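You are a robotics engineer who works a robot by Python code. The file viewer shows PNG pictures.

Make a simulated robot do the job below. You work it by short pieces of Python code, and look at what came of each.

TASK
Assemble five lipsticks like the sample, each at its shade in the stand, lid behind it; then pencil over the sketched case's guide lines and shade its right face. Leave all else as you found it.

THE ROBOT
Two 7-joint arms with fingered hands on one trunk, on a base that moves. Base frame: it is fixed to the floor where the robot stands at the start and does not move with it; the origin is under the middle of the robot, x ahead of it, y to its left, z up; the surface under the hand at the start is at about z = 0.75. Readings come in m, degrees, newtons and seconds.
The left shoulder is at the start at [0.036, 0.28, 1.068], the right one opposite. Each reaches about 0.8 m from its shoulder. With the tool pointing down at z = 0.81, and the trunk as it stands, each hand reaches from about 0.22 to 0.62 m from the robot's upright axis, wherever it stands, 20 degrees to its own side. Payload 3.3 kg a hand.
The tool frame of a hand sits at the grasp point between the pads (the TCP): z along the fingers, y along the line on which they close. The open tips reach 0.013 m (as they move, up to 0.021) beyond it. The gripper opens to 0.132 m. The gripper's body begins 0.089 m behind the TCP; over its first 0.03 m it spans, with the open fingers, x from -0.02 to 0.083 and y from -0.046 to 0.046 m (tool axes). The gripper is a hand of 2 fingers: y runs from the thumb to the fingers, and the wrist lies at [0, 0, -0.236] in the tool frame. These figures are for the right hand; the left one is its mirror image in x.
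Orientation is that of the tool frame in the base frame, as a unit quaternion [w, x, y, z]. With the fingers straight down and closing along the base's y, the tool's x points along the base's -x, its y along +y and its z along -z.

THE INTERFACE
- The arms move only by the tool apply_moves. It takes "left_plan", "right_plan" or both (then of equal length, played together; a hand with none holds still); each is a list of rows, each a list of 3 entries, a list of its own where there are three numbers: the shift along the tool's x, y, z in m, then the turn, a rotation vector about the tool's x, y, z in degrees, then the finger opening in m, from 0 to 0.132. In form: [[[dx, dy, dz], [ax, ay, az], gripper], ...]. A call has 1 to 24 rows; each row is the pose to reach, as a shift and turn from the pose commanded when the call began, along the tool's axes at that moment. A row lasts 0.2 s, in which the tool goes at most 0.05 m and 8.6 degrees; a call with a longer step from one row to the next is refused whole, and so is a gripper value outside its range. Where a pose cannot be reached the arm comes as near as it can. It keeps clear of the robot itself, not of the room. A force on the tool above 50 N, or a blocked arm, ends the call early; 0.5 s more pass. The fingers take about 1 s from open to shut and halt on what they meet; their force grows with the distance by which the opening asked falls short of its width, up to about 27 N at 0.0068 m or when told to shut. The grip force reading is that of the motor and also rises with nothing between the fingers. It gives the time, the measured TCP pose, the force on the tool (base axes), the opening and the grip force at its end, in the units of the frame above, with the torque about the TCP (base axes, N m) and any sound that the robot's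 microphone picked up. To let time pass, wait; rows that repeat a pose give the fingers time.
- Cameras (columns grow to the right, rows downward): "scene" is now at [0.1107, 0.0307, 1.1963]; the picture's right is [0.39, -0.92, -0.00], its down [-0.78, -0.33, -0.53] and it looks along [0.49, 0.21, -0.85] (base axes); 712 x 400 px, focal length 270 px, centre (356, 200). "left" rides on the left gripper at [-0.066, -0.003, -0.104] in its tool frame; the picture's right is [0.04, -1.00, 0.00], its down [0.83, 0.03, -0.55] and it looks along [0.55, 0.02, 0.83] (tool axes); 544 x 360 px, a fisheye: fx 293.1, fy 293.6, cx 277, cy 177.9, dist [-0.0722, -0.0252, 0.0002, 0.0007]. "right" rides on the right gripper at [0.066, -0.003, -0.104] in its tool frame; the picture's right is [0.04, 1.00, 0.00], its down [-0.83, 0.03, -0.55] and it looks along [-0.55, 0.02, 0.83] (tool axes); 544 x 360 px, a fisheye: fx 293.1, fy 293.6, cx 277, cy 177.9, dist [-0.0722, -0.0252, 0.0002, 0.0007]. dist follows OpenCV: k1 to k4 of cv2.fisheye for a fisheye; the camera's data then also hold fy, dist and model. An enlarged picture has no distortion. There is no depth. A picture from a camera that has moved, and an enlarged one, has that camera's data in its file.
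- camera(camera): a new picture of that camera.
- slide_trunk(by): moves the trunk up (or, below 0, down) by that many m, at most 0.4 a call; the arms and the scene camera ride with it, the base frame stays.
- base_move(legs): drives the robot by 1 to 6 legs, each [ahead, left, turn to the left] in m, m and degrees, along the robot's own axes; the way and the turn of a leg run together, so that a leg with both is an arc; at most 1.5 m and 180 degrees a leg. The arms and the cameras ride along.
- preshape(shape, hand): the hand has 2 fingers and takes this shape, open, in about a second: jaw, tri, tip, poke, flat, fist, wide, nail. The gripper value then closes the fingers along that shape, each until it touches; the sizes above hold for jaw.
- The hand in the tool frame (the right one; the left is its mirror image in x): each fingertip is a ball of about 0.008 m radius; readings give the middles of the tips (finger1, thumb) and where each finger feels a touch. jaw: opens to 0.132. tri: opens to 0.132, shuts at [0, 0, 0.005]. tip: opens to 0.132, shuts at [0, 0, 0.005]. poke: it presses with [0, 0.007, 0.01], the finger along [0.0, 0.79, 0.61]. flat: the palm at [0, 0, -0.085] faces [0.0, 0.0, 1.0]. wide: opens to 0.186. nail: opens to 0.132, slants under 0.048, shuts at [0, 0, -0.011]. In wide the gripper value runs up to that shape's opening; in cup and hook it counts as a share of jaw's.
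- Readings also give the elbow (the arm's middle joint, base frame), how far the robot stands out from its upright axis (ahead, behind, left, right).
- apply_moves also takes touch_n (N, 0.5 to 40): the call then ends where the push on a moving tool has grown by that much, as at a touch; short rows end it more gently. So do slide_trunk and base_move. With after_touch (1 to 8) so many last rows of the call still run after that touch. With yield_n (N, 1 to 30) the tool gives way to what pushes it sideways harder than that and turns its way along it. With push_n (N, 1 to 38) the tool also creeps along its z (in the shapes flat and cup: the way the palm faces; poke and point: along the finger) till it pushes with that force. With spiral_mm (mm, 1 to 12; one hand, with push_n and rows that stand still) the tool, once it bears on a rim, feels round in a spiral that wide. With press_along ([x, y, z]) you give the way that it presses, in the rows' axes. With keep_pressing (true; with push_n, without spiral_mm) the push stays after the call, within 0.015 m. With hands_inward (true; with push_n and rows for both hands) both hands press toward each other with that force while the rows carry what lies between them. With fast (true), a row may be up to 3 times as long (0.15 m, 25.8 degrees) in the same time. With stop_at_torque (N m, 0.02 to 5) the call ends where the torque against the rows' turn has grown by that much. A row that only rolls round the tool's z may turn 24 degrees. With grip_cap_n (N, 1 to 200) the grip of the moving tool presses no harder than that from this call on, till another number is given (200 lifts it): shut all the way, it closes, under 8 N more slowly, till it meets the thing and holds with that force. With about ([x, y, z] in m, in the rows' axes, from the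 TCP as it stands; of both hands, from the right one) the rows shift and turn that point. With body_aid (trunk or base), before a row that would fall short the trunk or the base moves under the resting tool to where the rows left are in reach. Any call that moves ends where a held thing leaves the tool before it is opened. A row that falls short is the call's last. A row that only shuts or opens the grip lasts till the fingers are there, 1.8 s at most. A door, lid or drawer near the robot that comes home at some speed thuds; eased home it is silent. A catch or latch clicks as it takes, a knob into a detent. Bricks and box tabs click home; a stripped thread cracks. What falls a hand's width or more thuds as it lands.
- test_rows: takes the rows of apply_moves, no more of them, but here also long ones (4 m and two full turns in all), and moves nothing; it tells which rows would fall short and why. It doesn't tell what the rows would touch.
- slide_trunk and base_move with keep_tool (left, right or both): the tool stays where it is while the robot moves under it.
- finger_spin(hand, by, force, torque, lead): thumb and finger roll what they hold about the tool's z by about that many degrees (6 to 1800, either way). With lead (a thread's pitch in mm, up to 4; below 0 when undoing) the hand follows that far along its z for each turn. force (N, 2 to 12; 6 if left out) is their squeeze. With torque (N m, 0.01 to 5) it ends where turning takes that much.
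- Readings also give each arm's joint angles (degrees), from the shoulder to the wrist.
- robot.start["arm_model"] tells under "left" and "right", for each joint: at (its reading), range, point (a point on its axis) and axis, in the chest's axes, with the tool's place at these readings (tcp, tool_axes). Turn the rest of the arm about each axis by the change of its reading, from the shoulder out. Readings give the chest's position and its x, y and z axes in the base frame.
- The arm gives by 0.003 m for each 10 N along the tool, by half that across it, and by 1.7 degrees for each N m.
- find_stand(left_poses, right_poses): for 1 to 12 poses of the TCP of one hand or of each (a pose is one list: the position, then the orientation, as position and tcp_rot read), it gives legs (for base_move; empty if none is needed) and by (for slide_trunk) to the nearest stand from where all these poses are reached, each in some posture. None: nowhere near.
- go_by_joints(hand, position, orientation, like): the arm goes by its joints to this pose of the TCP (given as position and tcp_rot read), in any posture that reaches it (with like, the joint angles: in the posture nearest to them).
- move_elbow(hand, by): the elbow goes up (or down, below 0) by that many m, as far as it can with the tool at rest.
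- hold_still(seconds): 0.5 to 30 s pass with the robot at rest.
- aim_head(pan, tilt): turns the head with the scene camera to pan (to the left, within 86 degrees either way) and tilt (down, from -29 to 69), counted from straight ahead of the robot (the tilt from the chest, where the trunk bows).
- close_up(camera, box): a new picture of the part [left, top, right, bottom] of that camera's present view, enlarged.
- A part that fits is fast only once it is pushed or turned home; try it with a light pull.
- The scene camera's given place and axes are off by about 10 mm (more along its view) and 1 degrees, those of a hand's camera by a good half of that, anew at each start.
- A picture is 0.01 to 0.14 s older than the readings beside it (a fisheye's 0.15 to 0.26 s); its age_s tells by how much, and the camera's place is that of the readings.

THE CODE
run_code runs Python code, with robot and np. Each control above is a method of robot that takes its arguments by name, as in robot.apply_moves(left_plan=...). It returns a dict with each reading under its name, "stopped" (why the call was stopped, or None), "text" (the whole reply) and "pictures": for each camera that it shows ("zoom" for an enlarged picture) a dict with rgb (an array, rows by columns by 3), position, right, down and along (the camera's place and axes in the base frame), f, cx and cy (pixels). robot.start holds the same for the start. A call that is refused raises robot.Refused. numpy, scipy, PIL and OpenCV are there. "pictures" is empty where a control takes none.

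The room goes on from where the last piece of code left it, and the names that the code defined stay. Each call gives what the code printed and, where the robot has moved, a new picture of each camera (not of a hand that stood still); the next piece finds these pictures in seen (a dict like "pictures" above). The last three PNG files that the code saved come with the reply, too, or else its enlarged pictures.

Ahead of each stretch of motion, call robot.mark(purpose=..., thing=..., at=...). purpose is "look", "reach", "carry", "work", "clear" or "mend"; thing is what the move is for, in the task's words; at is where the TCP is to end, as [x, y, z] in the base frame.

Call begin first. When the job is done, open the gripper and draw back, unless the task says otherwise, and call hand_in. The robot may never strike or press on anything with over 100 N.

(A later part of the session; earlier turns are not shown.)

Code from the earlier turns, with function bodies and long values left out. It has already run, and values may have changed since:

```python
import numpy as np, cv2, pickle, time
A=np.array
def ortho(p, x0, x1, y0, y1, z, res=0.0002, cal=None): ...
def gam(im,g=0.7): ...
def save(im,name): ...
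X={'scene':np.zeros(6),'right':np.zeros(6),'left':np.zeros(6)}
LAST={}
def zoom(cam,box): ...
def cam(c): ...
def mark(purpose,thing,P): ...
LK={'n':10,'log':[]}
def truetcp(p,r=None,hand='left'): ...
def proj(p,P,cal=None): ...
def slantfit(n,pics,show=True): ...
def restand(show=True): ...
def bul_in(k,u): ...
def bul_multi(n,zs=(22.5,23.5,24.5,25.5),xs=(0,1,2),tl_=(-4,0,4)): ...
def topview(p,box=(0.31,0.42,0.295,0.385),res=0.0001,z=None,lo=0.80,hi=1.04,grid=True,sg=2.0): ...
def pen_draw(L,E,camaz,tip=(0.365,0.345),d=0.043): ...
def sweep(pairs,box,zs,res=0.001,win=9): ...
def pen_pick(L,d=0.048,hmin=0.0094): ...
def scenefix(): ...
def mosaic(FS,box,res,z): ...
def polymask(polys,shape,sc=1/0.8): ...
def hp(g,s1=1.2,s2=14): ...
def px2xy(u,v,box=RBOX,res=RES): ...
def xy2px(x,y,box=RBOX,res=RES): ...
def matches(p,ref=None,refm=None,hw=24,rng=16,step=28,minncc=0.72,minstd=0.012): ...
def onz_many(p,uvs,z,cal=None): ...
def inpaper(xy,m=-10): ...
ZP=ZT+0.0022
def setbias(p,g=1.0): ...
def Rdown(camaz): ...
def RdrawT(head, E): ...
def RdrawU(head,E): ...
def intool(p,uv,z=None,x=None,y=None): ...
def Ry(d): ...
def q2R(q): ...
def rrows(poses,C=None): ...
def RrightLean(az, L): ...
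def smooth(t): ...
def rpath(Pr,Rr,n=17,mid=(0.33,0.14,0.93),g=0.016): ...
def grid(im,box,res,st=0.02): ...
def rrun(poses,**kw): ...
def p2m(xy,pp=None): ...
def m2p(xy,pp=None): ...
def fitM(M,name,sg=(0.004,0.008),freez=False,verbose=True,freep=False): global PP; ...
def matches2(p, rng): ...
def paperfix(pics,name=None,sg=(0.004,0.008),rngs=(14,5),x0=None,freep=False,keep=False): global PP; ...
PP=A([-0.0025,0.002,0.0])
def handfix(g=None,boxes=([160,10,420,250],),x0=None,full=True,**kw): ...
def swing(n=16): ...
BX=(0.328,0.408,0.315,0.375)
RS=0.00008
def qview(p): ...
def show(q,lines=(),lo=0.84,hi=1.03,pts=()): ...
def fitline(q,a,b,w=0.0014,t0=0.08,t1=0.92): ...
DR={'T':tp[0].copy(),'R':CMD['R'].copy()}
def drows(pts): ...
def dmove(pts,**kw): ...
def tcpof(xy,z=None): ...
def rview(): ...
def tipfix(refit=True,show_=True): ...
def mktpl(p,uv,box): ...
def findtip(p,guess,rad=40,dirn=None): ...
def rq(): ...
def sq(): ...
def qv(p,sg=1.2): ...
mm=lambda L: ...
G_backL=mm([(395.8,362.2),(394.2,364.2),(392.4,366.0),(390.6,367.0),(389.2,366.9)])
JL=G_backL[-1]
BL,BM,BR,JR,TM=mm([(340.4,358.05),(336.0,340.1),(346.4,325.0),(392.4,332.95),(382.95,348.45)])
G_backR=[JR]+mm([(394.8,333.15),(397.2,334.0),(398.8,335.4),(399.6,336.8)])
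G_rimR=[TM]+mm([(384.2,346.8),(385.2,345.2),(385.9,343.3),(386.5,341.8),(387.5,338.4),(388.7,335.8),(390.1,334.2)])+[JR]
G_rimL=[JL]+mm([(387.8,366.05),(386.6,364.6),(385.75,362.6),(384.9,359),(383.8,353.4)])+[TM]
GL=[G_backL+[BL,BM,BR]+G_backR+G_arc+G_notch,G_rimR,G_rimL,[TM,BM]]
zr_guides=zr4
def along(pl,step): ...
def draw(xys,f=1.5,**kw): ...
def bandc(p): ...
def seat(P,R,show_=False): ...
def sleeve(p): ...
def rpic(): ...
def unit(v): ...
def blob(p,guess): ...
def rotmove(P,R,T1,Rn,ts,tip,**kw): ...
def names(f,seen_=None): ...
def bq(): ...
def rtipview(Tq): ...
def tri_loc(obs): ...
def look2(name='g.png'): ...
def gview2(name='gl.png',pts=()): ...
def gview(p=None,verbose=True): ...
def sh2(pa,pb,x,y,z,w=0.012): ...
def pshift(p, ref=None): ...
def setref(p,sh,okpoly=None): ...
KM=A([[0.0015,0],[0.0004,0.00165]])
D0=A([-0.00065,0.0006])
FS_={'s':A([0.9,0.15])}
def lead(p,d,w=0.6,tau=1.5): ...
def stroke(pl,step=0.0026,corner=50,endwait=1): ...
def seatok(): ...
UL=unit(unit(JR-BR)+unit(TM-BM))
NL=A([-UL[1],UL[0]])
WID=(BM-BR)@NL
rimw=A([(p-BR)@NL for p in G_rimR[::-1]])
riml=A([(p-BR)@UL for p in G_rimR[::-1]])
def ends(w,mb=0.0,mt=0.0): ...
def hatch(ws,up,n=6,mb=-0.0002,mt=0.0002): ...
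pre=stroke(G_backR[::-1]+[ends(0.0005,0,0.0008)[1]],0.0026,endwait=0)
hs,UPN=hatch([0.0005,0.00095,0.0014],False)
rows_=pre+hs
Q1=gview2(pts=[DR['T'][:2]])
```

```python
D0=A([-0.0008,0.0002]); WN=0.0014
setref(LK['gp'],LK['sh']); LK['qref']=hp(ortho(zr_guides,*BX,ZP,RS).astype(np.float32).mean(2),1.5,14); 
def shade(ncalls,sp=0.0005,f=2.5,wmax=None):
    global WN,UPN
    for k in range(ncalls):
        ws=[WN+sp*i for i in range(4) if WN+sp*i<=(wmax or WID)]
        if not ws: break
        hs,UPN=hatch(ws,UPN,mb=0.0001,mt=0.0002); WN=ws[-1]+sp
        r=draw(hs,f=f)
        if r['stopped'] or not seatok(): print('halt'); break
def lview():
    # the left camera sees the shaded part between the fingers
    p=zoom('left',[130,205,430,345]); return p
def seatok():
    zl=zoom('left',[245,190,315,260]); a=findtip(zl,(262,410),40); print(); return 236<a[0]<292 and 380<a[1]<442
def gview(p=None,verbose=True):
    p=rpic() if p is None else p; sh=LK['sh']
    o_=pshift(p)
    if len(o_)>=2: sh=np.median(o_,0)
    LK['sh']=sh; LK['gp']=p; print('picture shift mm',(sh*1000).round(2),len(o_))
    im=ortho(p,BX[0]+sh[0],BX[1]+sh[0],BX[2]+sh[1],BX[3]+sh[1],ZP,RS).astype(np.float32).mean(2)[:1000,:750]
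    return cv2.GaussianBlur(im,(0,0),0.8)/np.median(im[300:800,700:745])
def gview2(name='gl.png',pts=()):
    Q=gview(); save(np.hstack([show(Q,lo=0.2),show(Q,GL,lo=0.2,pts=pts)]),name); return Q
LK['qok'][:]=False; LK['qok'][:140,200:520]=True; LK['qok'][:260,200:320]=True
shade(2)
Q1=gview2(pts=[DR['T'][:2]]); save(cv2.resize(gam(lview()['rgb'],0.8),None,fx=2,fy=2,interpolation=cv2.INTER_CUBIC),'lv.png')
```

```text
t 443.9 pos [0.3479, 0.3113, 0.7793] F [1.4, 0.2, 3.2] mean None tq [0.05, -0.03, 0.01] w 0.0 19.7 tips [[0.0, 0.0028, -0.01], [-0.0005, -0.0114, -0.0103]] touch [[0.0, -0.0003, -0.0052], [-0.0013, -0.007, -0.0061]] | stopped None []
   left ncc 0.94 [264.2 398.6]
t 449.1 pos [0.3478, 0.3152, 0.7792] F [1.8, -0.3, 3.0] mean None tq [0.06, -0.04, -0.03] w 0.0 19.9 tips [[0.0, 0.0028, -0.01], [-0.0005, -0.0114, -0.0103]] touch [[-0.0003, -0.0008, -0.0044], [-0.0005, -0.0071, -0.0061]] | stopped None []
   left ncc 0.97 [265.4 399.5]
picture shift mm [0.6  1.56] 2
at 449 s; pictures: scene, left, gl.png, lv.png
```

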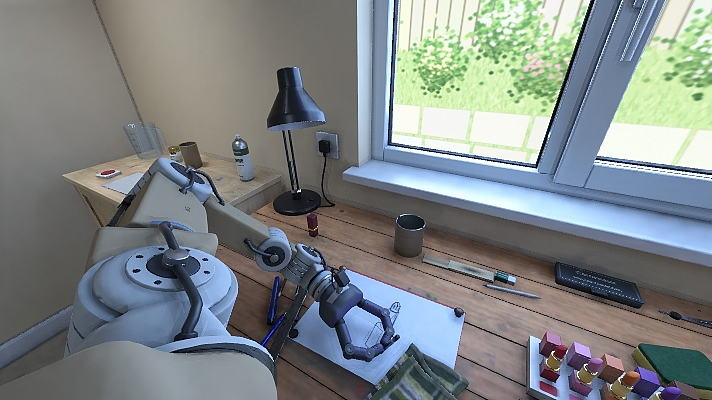

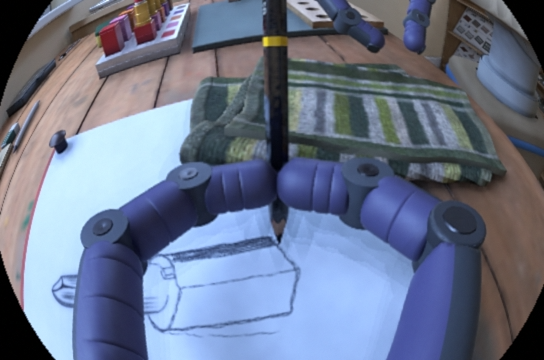

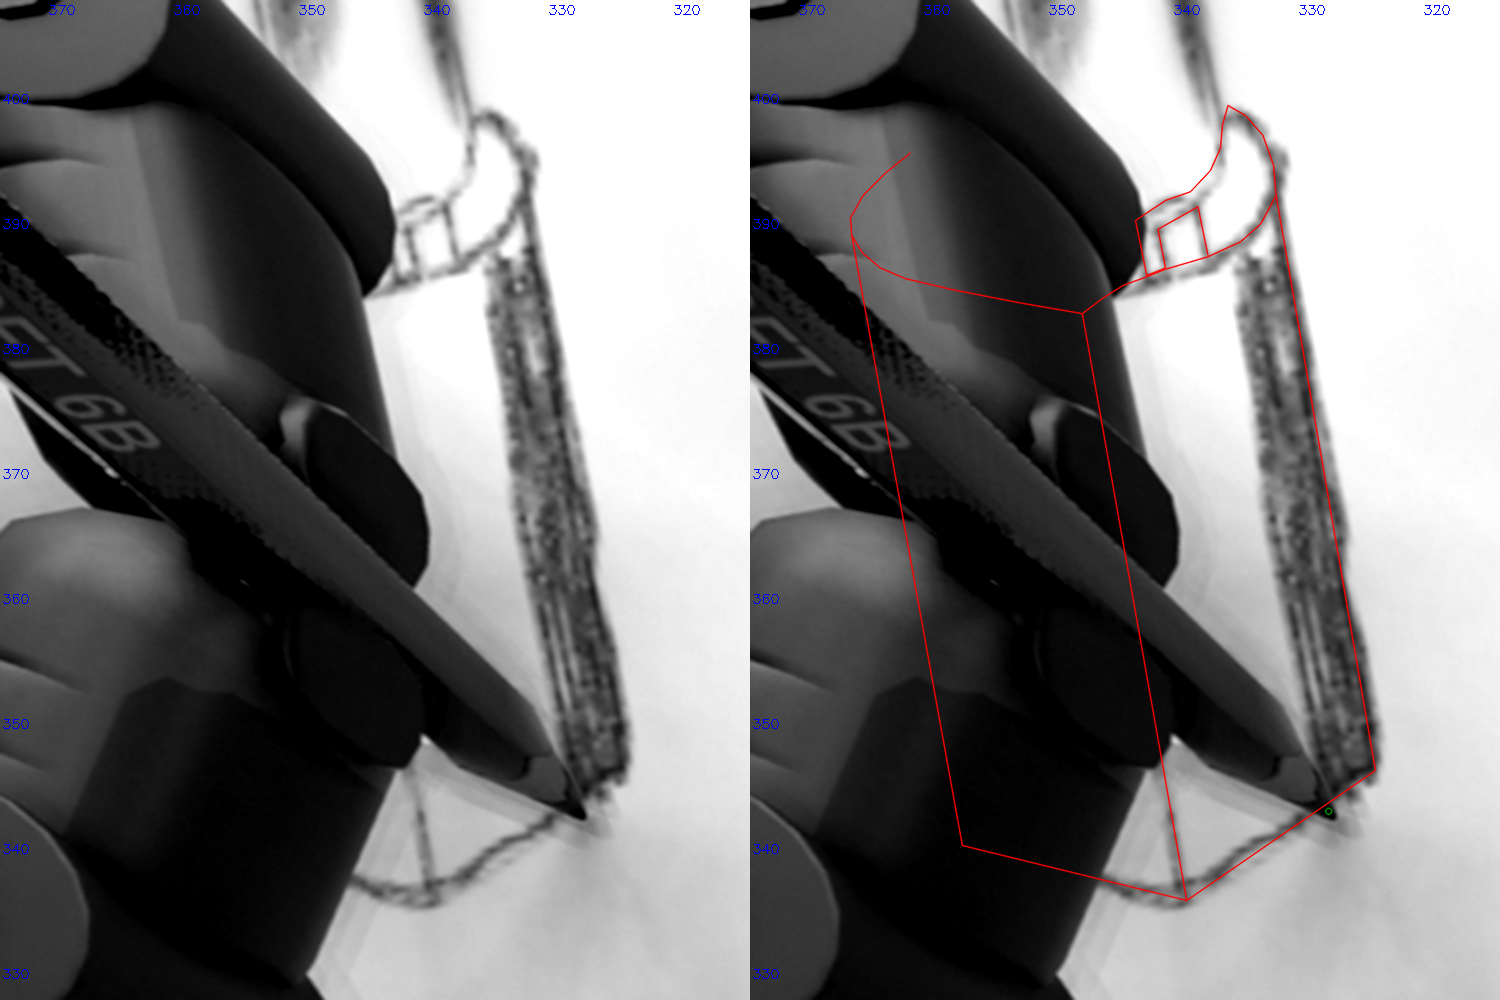

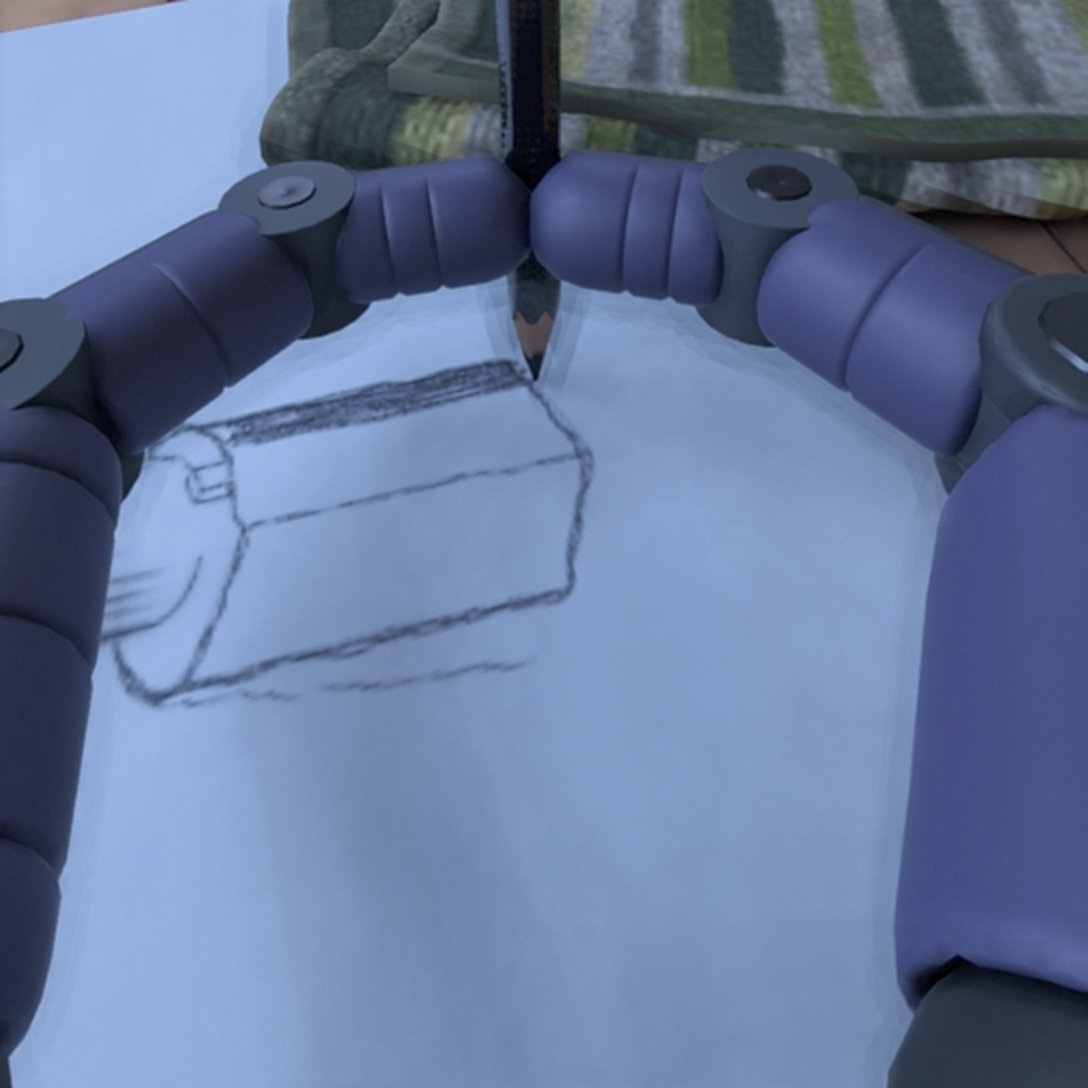

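```python
print(LAST['left_joint angles'],LAST['left_elbow'])
D0=A([-0.0018,0.0000])
shade(3)
print(LAST['left_joint angles'],LAST['left_elbow'],WN)
Q1=gview2(pts=[DR['T'][:2]]); save(cv2.resize(gam(lview()['rgb'],0.8),None,fx=2,fy=2,interpolation=cv2.INTER_CUBIC),'lv.png')
```

```text
[67.0, 89.3, -111.5, 108.3, 1.8, 51.2, 133.8] [0.2022, 0.6459, 1.0363]
t 454.4 pos [0.3461, 0.3157, 0.7792] F [1.5, 0.5, 2.4] mean None tq [0.04, 0.0, 0.0] w 0.0 19.4 tips [[0.0, 0.0028, -0.01], [-0.0005, -0.0114, -0.0103]] touch [[-0.0004, -0.0024, -0.0037], [-0.0014, -0.0062, -0.0058]] | stopped None []
   left ncc 0.93 [267.4 396.6]
t 459.6 pos [0.3453, 0.319, 0.7788] F [0.9, -0.2, 3.1] mean None tq [0.05, -0.02, -0.01] w 0.0 19.8 tips [[0.0, 0.0028, -0.01], [-0.0005, -0.0114, -0.0103]] touch [[-0.0005, -0.0018, -0.0044], [-0.0011, -0.0072, -0.006]] | stopped None []
   left ncc 0.90 [264.5 398.7]
t 464.7 pos [0.3451, 0.321, 0.7777] F [0.8, -0.8, 3.5] mean None tq [0.04, -0.01, -0.02] w 0.0 20.2 tips [[0.0, 0.0028, -0.01], [-0.0005, -0.0114, -0.0103]] touch [[0.0014, -0.0019, -0.0043], [-0.0005, -0.0066, -0.0056]] | stopped None []
   left ncc 0.92 [268.1 395.5]
[56.3, 90.0, -101.2, 108.0, 1.7, 52.1, 133.2] [0.1991, 0.6484, 1.0385] 0.0114
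picture shift mm [0.16 1.52] 3
at 465 s; pictures: scene, left, gl.png, lv.png
```

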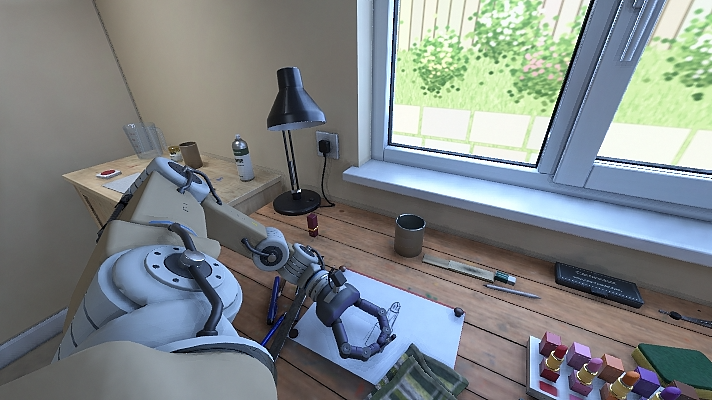

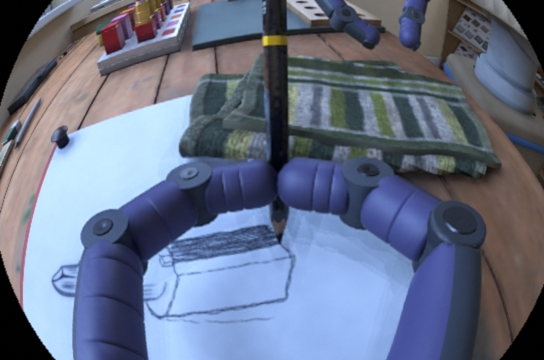

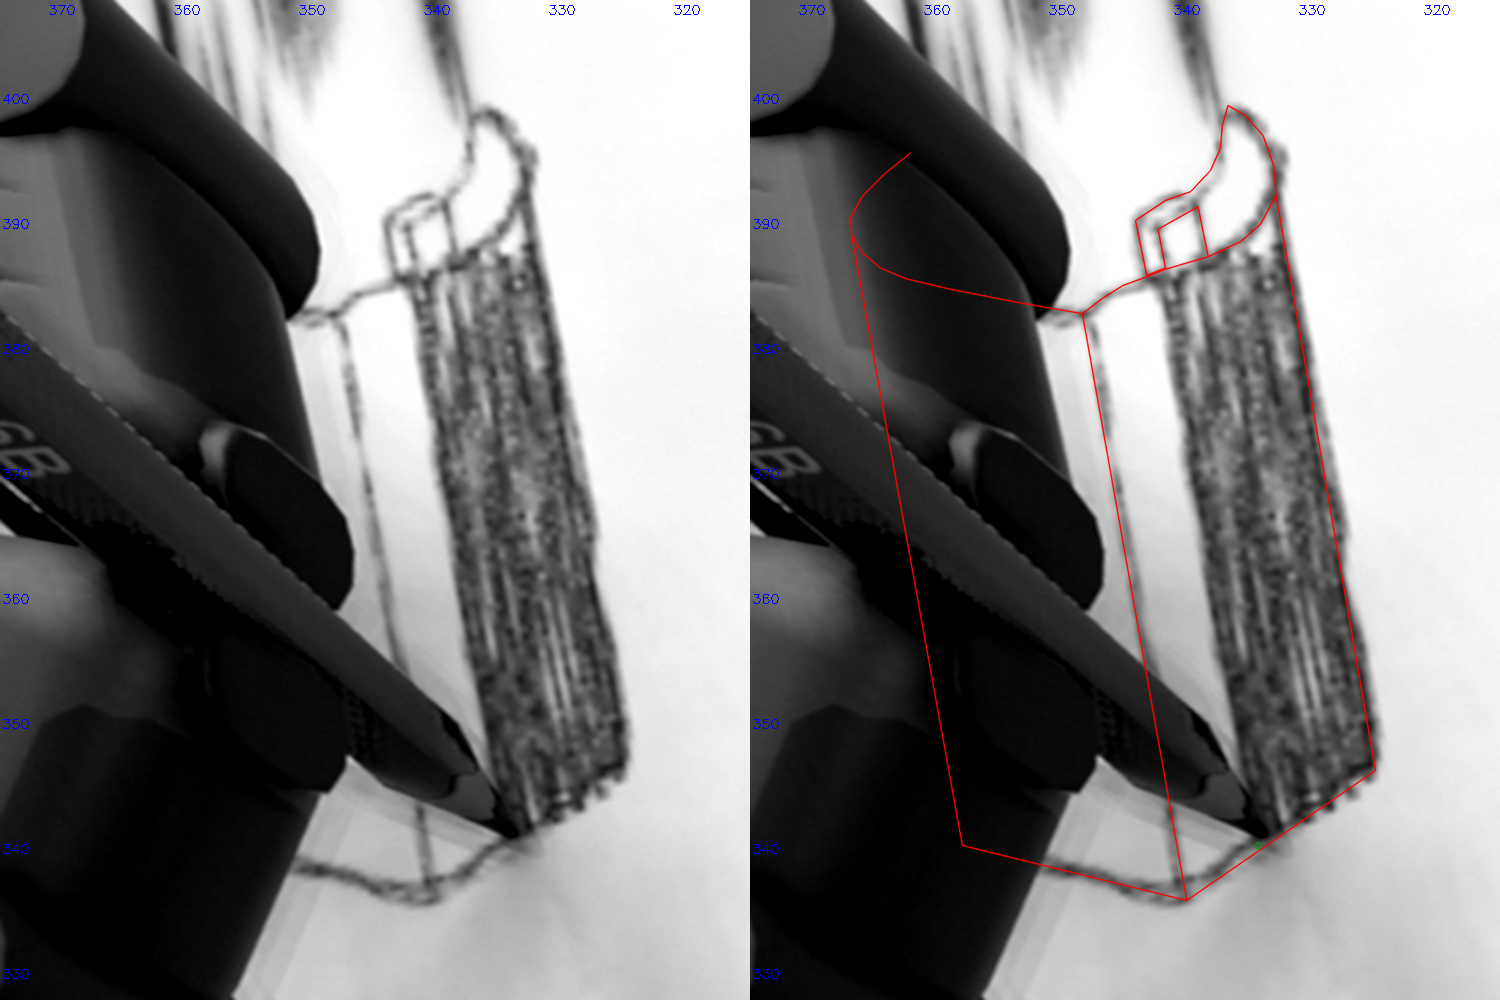

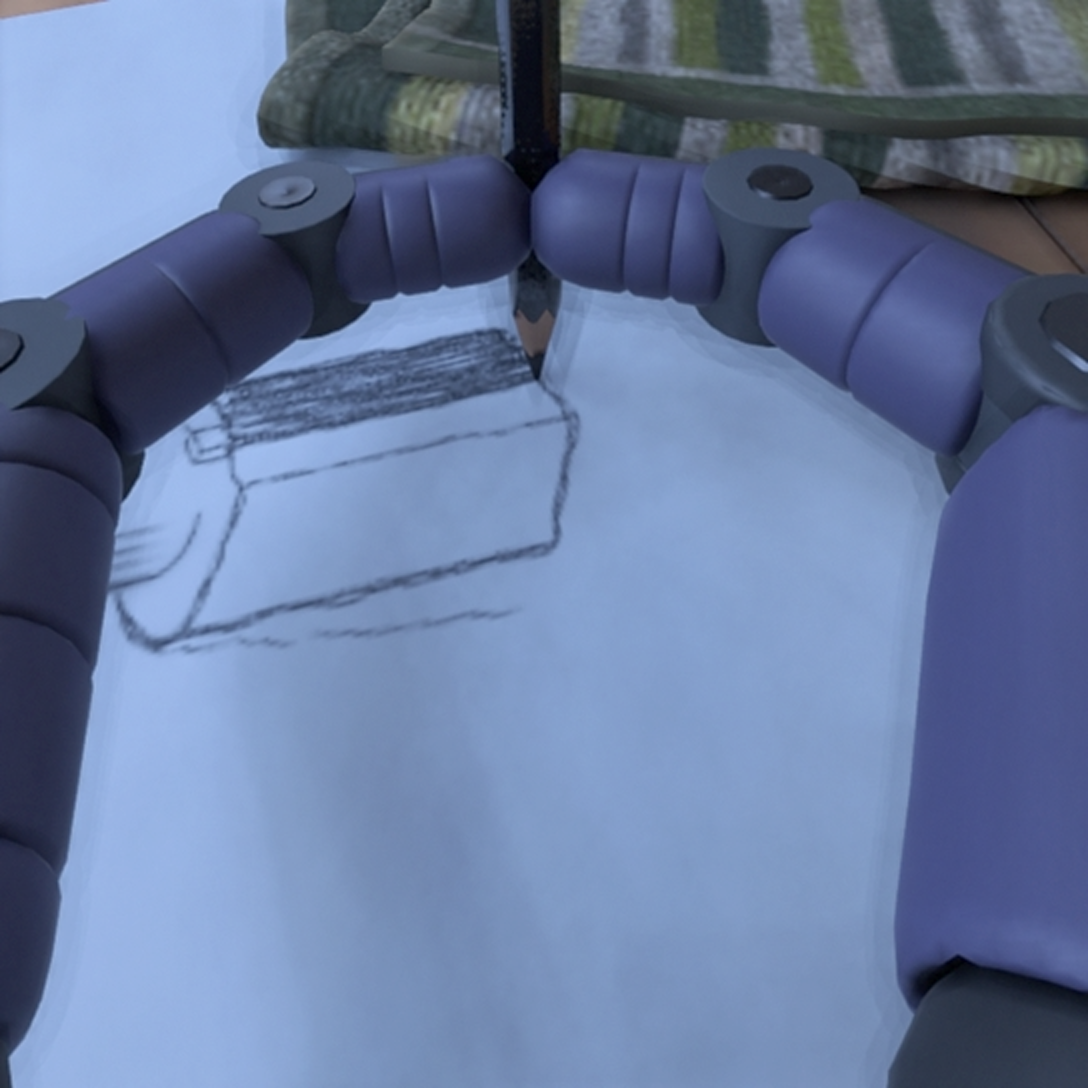

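```python
D0=A([-0.0017,-0.0008]); WN=0.0106
shade(3,sp=0.00048)
print(LAST['left_joint angles'],LAST['left_elbow'],WN)
Q1=gview2(pts=[DR['T'][:2]]); save(cv2.resize(gam(lview()['rgb'],0.8),None,fx=2,fy=2,interpolation=cv2.INTER_CUBIC),'lv.png')
```

```text
t 470.0 pos [0.3431, 0.3225, 0.7784] F [1.3, -0.2, 3.0] mean None tq [0.05, 0.01, -0.03] w 0.0 20.1 tips [[0.0, 0.0028, -0.01], [-0.0005, -0.0114, -0.0103]] touch [[-0.0007, -0.002, -0.0049], [-0.0019, -0.0077, -0.0048]] | stopped None []
   left ncc 0.94 [270.5 392.1]
t 475.1 pos [0.3421, 0.3236, 0.7784] F [1.1, -0.2, 2.3] mean None tq [0.04, -0.02, 0.0] w 0.0 19.6 tips [[0.0, 0.0028, -0.01], [-0.0005, -0.0114, -0.0103]] touch [[-0.0004, -0.0022, -0.0047], [-0.0003, -0.0069, -0.0063]] | stopped None []
   left ncc 0.89 [278.3 385.9]
t 480.4 pos [0.3401, 0.3261, 0.7779] F [1.4, 0.1, 3.2] mean None tq [0.01, -0.05, -0.02] w 0.0 19.8 tips [[0.0, 0.0028, -0.01], [-0.0005, -0.0114, -0.0103]] touch [[0.0005, -0.002, -0.0049], [-0.0012, -0.0069, -0.0067]] | stopped None []
   left ncc 0.95 [278.2 384.7]
[46.4, 90.8, -92.2, 107.9, 2.1, 53.0, 132.8] [0.1971, 0.6508, 1.0399] 0.01636
picture shift mm [0.32 1.6 ] 9
at 480 s; pictures: scene, left, gl.png, lv.png
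```

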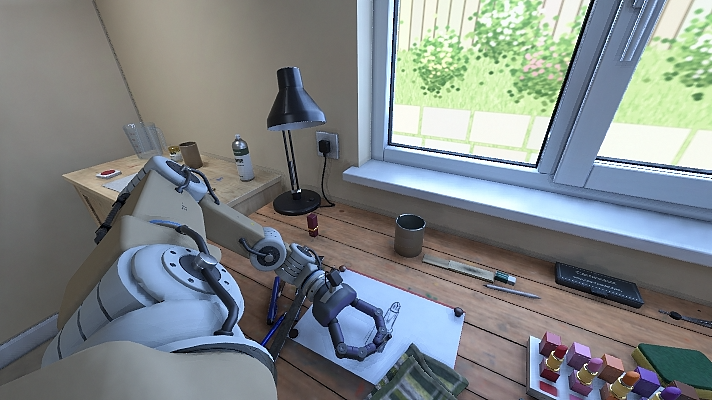

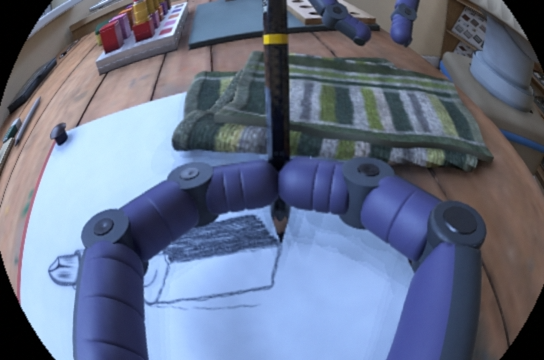

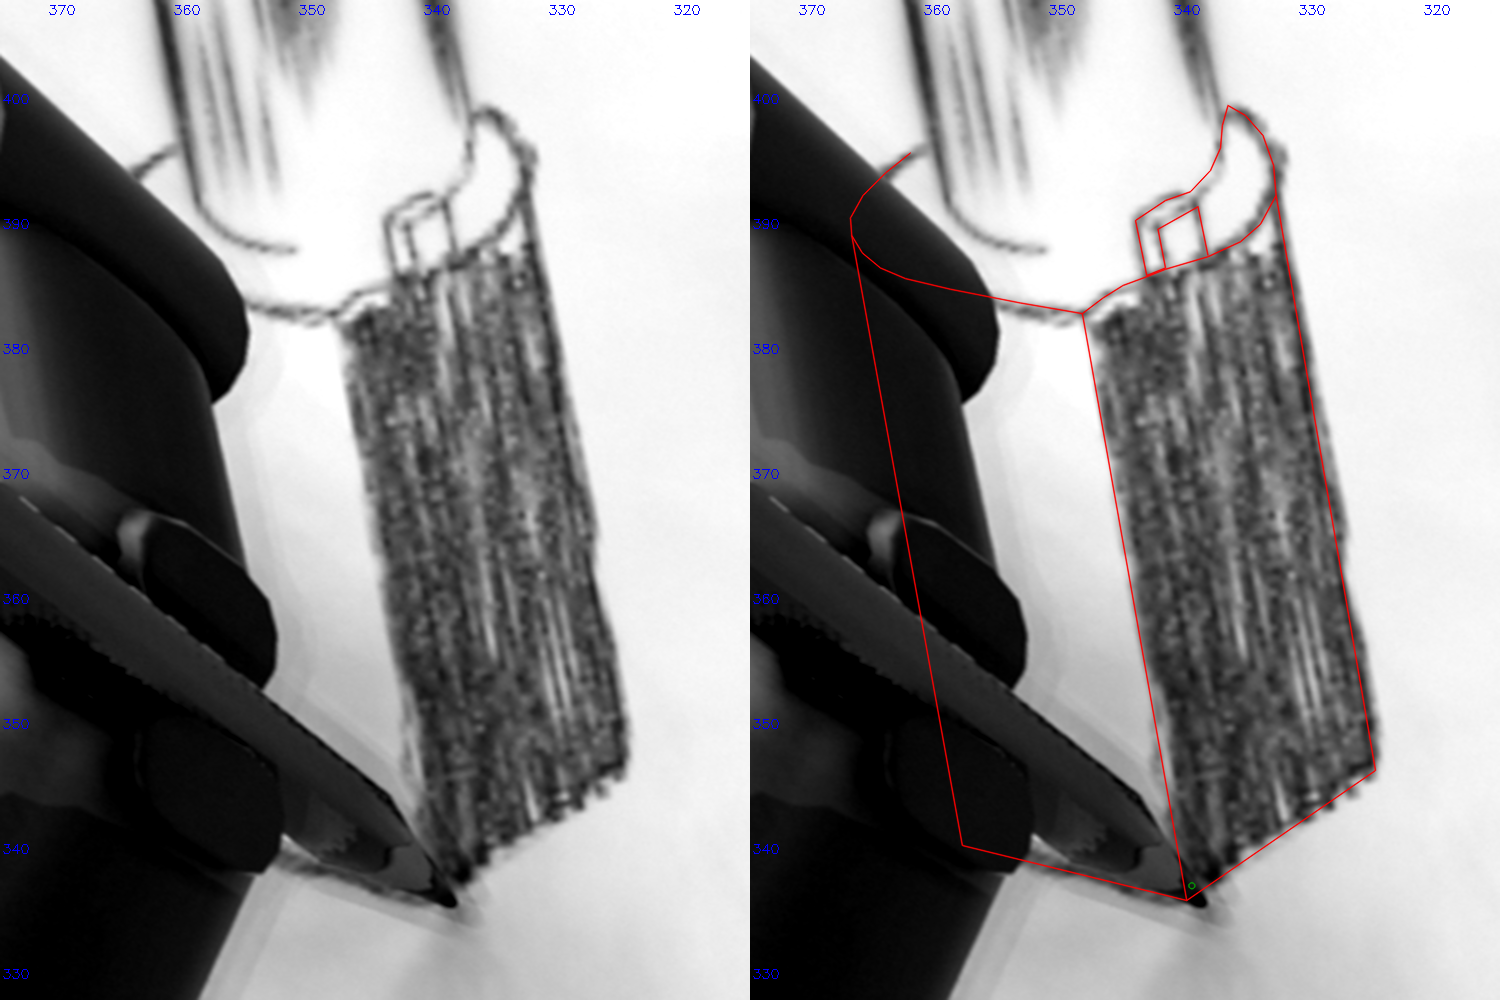

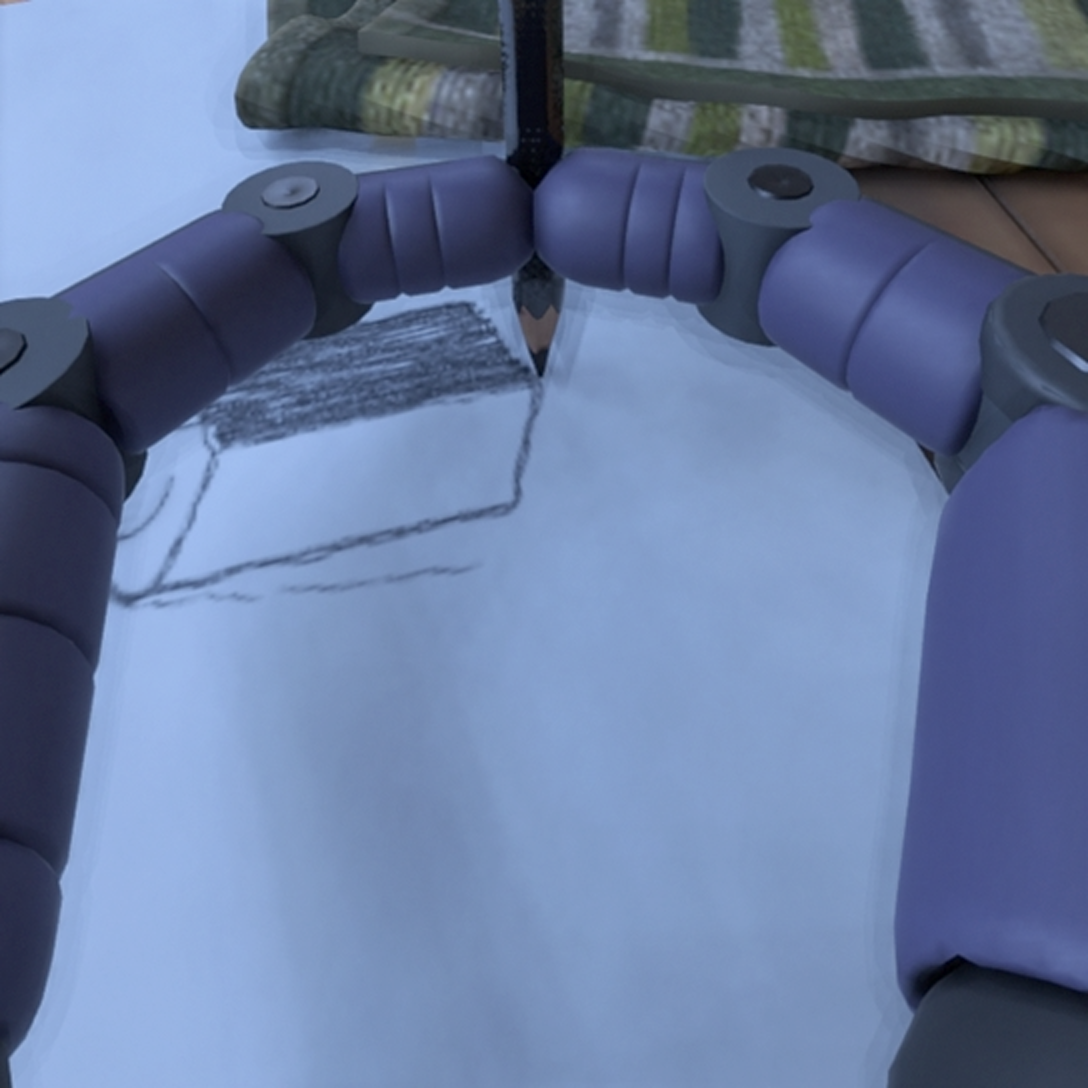

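```python
D0=A([-0.0024,-0.0014])
rim2=[TM+A([-0.0004,0])]+[p+A([-0.0008,0.0]) for p in G_rimR[1:-1]]+[A([0.3900,0.3333])]
rows_=stroke([BM+A([0.0003,-0.0001]),TM+A([-0.0004,0])],0.0036,endwait=0)+stroke(rim2,0.0025,endwait=0); print(len(rows_))
r=draw(rows_,f=2.4)
T0=DR['T'].copy(); mark('clear','pencil',A(LAST['left_position'])+[0,0,0.012])
r=dmove([T0+A([0,0,h_]) for h_ in (0.003,0.008,0.012,0.012,0.012)])
Q1=gview2(pts=[DR['T'][:2]]); save(cv2.resize(gam(lview()['rgb'],0.8),None,fx=2,fy=2,interpolation=cv2.INTER_CUBIC),'lv.png')
e1=zoom('scene',[440,245,560,312]); save(cv2.resize(gam(e1['rgb'],0.8),None,fx=2,fy=2,interpolation=cv2.INTER_CUBIC),'er.png')
```

```text
23
t 485.4 pos [0.3962, 0.3192, 0.7778] F [-0.9, -0.2, 2.8] mean None tq [0.08, 0.04, 0.02] w 0.0 20.5 tips [[0.0, 0.0028, -0.01], [-0.0005, -0.0114, -0.0103]] touch [[-0.0015, -0.0021, -0.0053], [-0.0004, -0.0074, -0.0057]] | stopped None []
t 486.5 pos [0.3955, 0.3201, 0.789] F [-0.5, -0.2, 0.6] mean [0.09, 0.56, 0.26] tq [-0.03, 0.01, -0.01] w 0.0 20.3 tips [[0.0, 0.0028, -0.01], [-0.0005, -0.0114, -0.0103]] touch [[-0.0004, -0.0018, -0.0049], [0.0001, -0.0076, -0.0048]] | stopped None []
picture shift mm [0.68 1.4 ] 8
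at 487 s; pictures: scene, left, gl.png, lv.png, er.png
```

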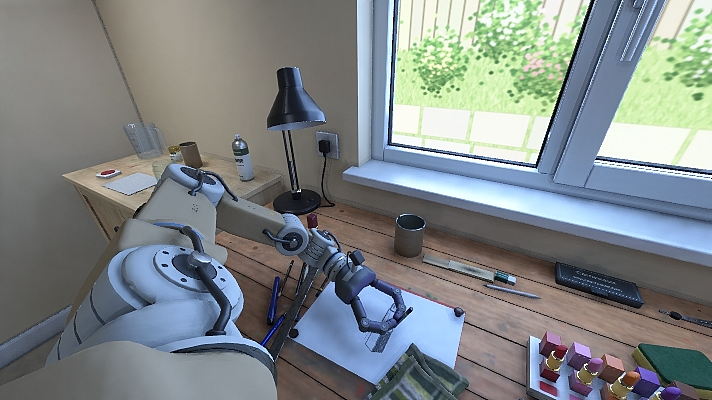

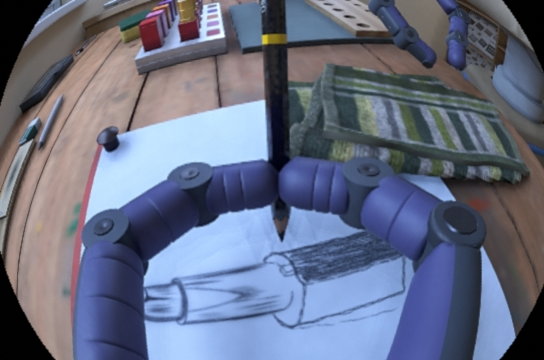

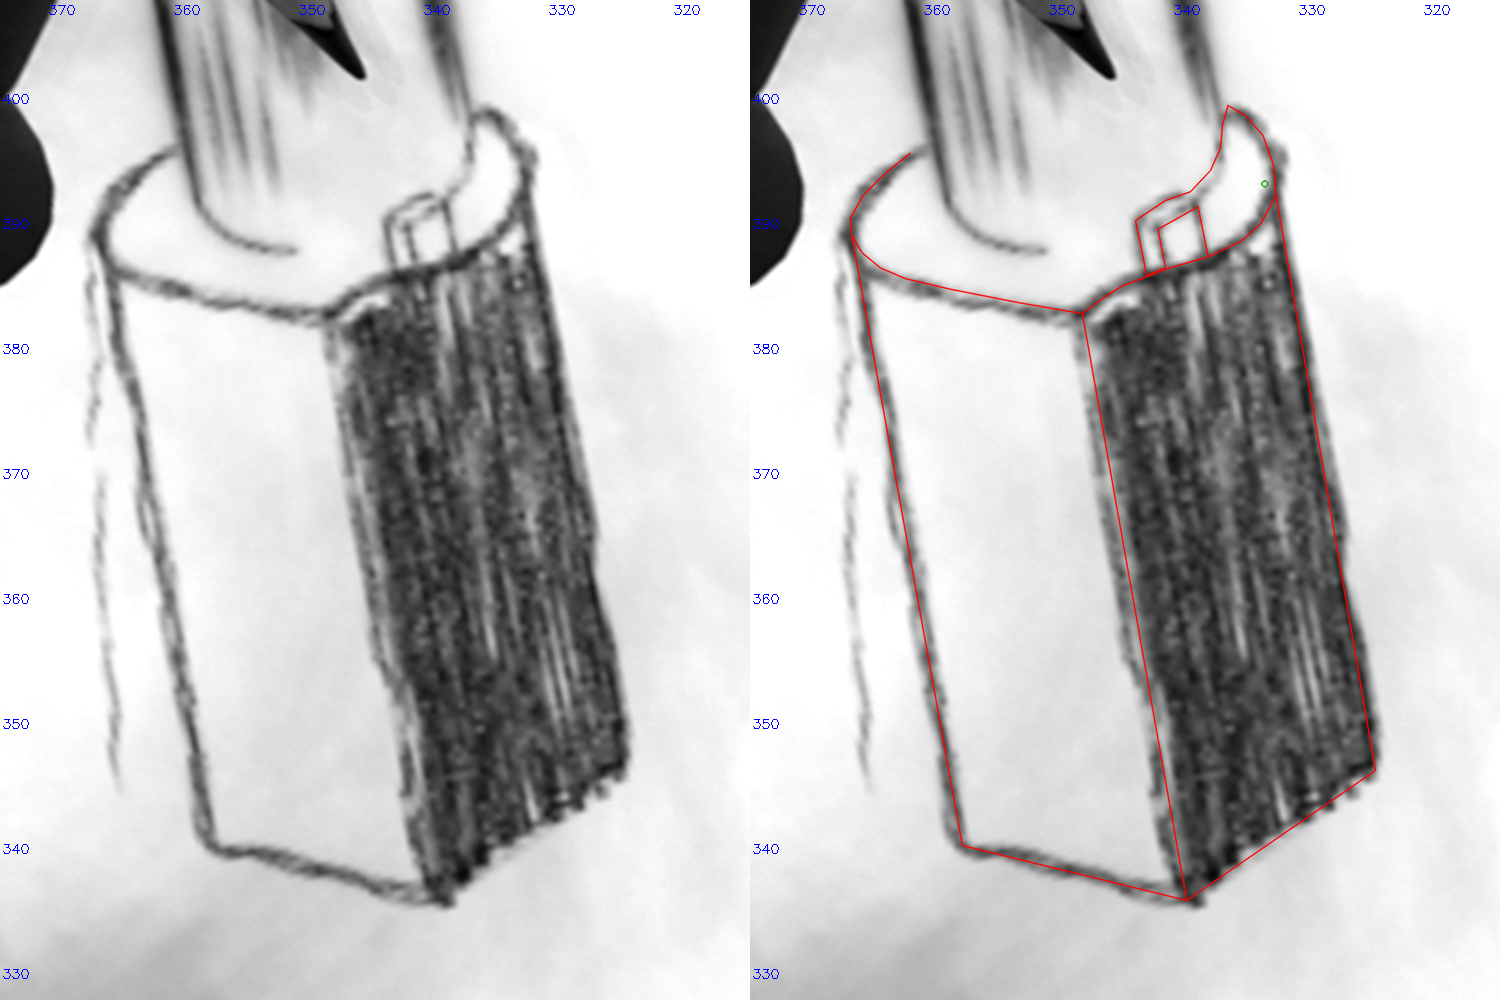

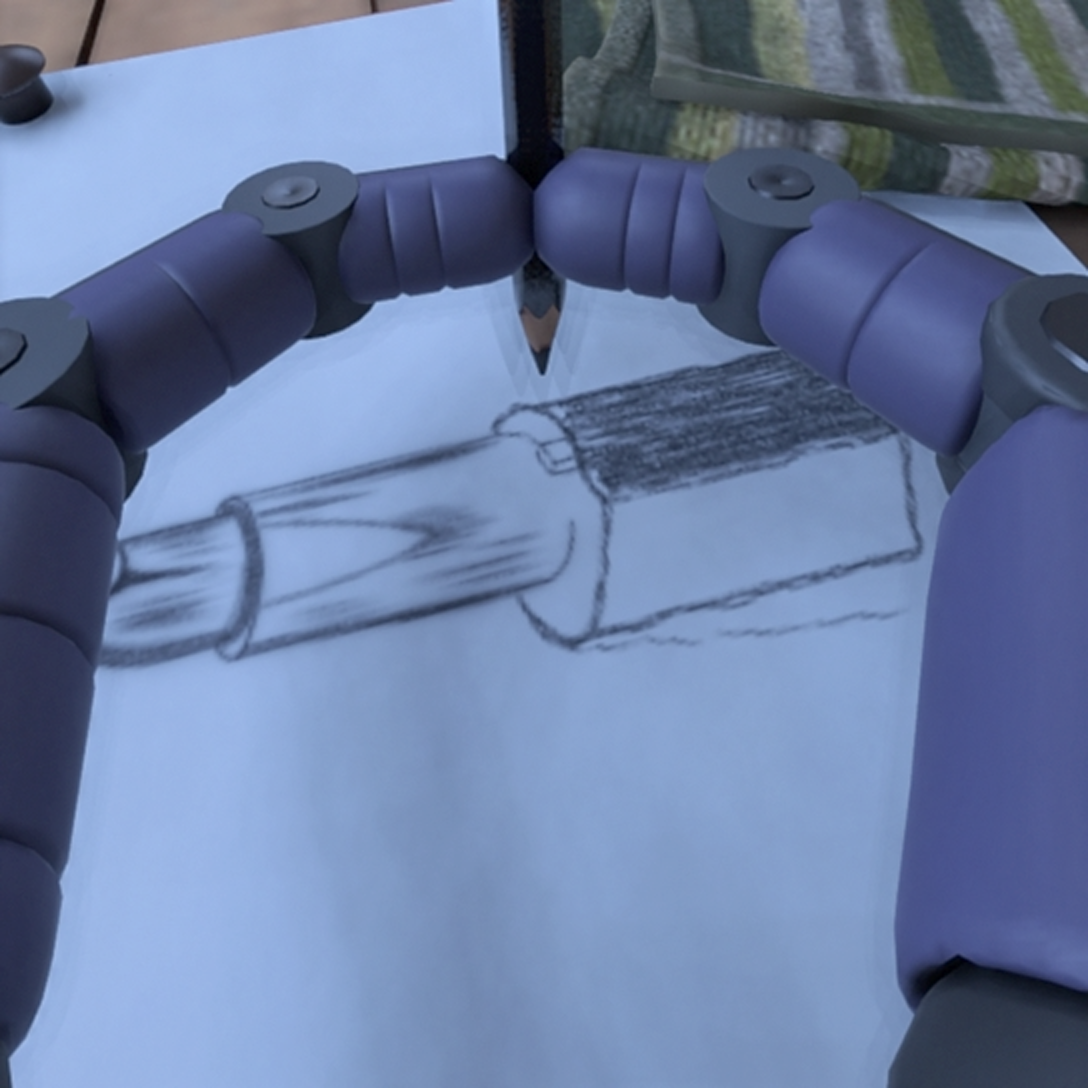

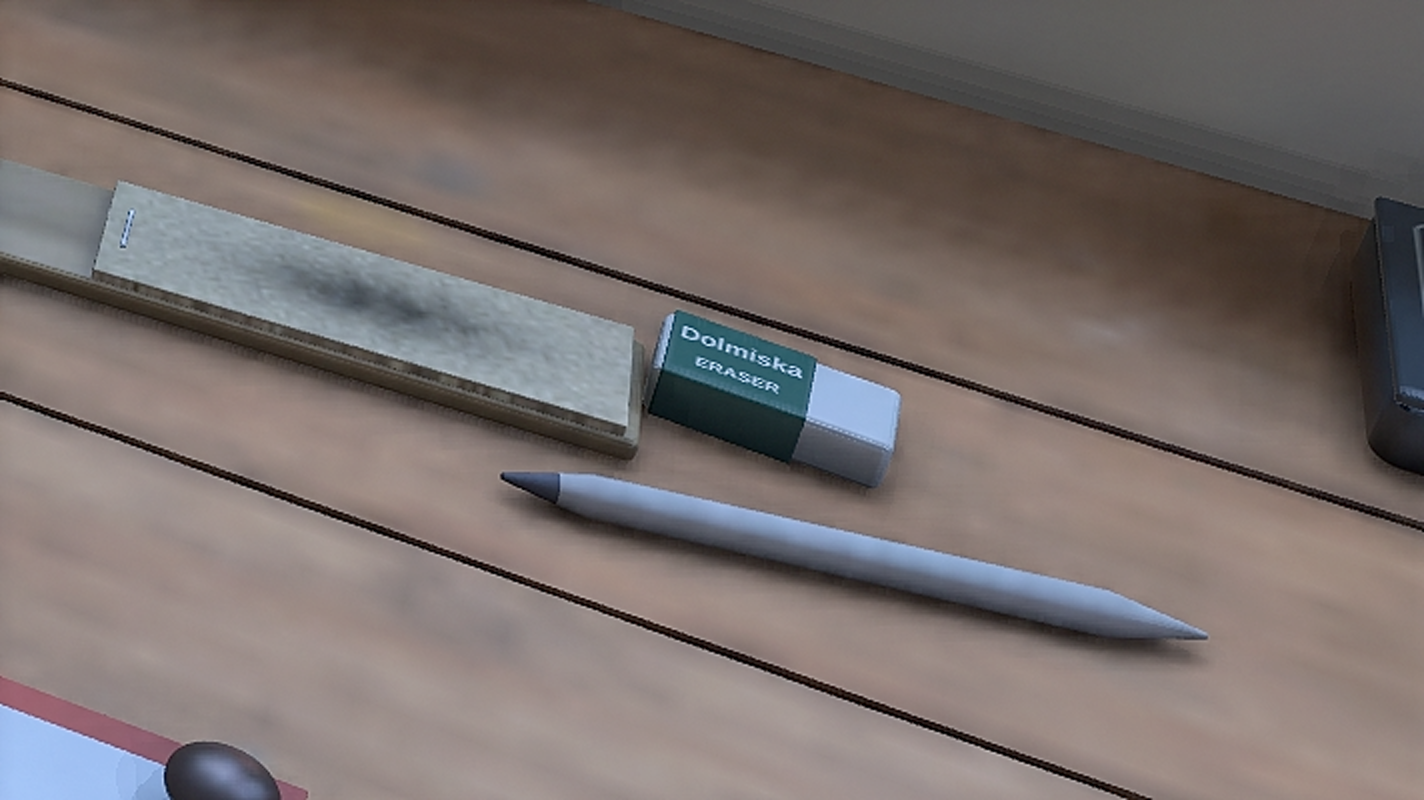

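```python
PP=PP+A([0.0004,0.0008,0])
c_=handfix(boxes=([130,205,430,345],),rngs=(10,4)); P,R=truetcp(c_)
rp2=[cam('right'),zoom('right',[395,5,505,90])]; nq=paperfix(rp2,rngs=(8,4),x0=X[LK['apr']]); LK['apr']=nq
zl=zoom('left',[245,190,315,260]); zl['adj']=LK['ap']; zb=zoom('left',[245,0,345,100]); zb['adj']=LK['ap']
zr6=zoom('right',[430,0,500,60]); zr6['adj']=nq
a=findtip(zl,(275,390),40); Bq=P+R@A([-0.046,-0.006,-0.003])
print(proj(zr6,P+R@A([0.030,-0.005,-0.006])),proj(zr6,Bq))
save(np.hstack([gam(zl['rgb'],0.7),gam(zb['rgb'],0.7),gam(zr6['rgb'],0.7)]),'g.png')
sc=zoom('scene',[360,325,478,391]); sc['adj']=LK['asp']; save(cv2.resize(gam(sc['rgb'],0.7),None,fx=2,fy=2,interpolation=cv2.INTER_CUBIC),'sc.png')
zc=zoom('right',[400,55,500,135]); zc['adj']=nq; zd=zoom('left',[265,55,385,165]); zd['adj']=LK['ap']; save(np.hstack([gam(zc['rgb'],0.6),gam(zd['rgb'],0.6)]),'zc.png')
```

```text
ap124 37 on paper 13 adj mm [ 2.27  7.72 -1.62] deg [-0.05  0.37 -0.1 ] med 0.32 paper [-2.41  2.03] -0.2 sketch px None
true [0.3948 0.3295 0.7893] true-cmd [ -0.73   9.16 -10.3 ] true-read [-0.7   9.38  0.28]
ap125 59 on paper 46 adj mm [ 1.18 -2.85 -1.63] deg [ 0.15  0.01 -0.35] med 0.45 paper [-2.41  2.03] -0.2 sketch px [-0.1   0.12]
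   left ncc 0.98 [282.5 383.2][[127.3622 429.9543]] [[501.6297 169.9385]]
at 487 s; pictures: g.png, sc.png, zc.png
```

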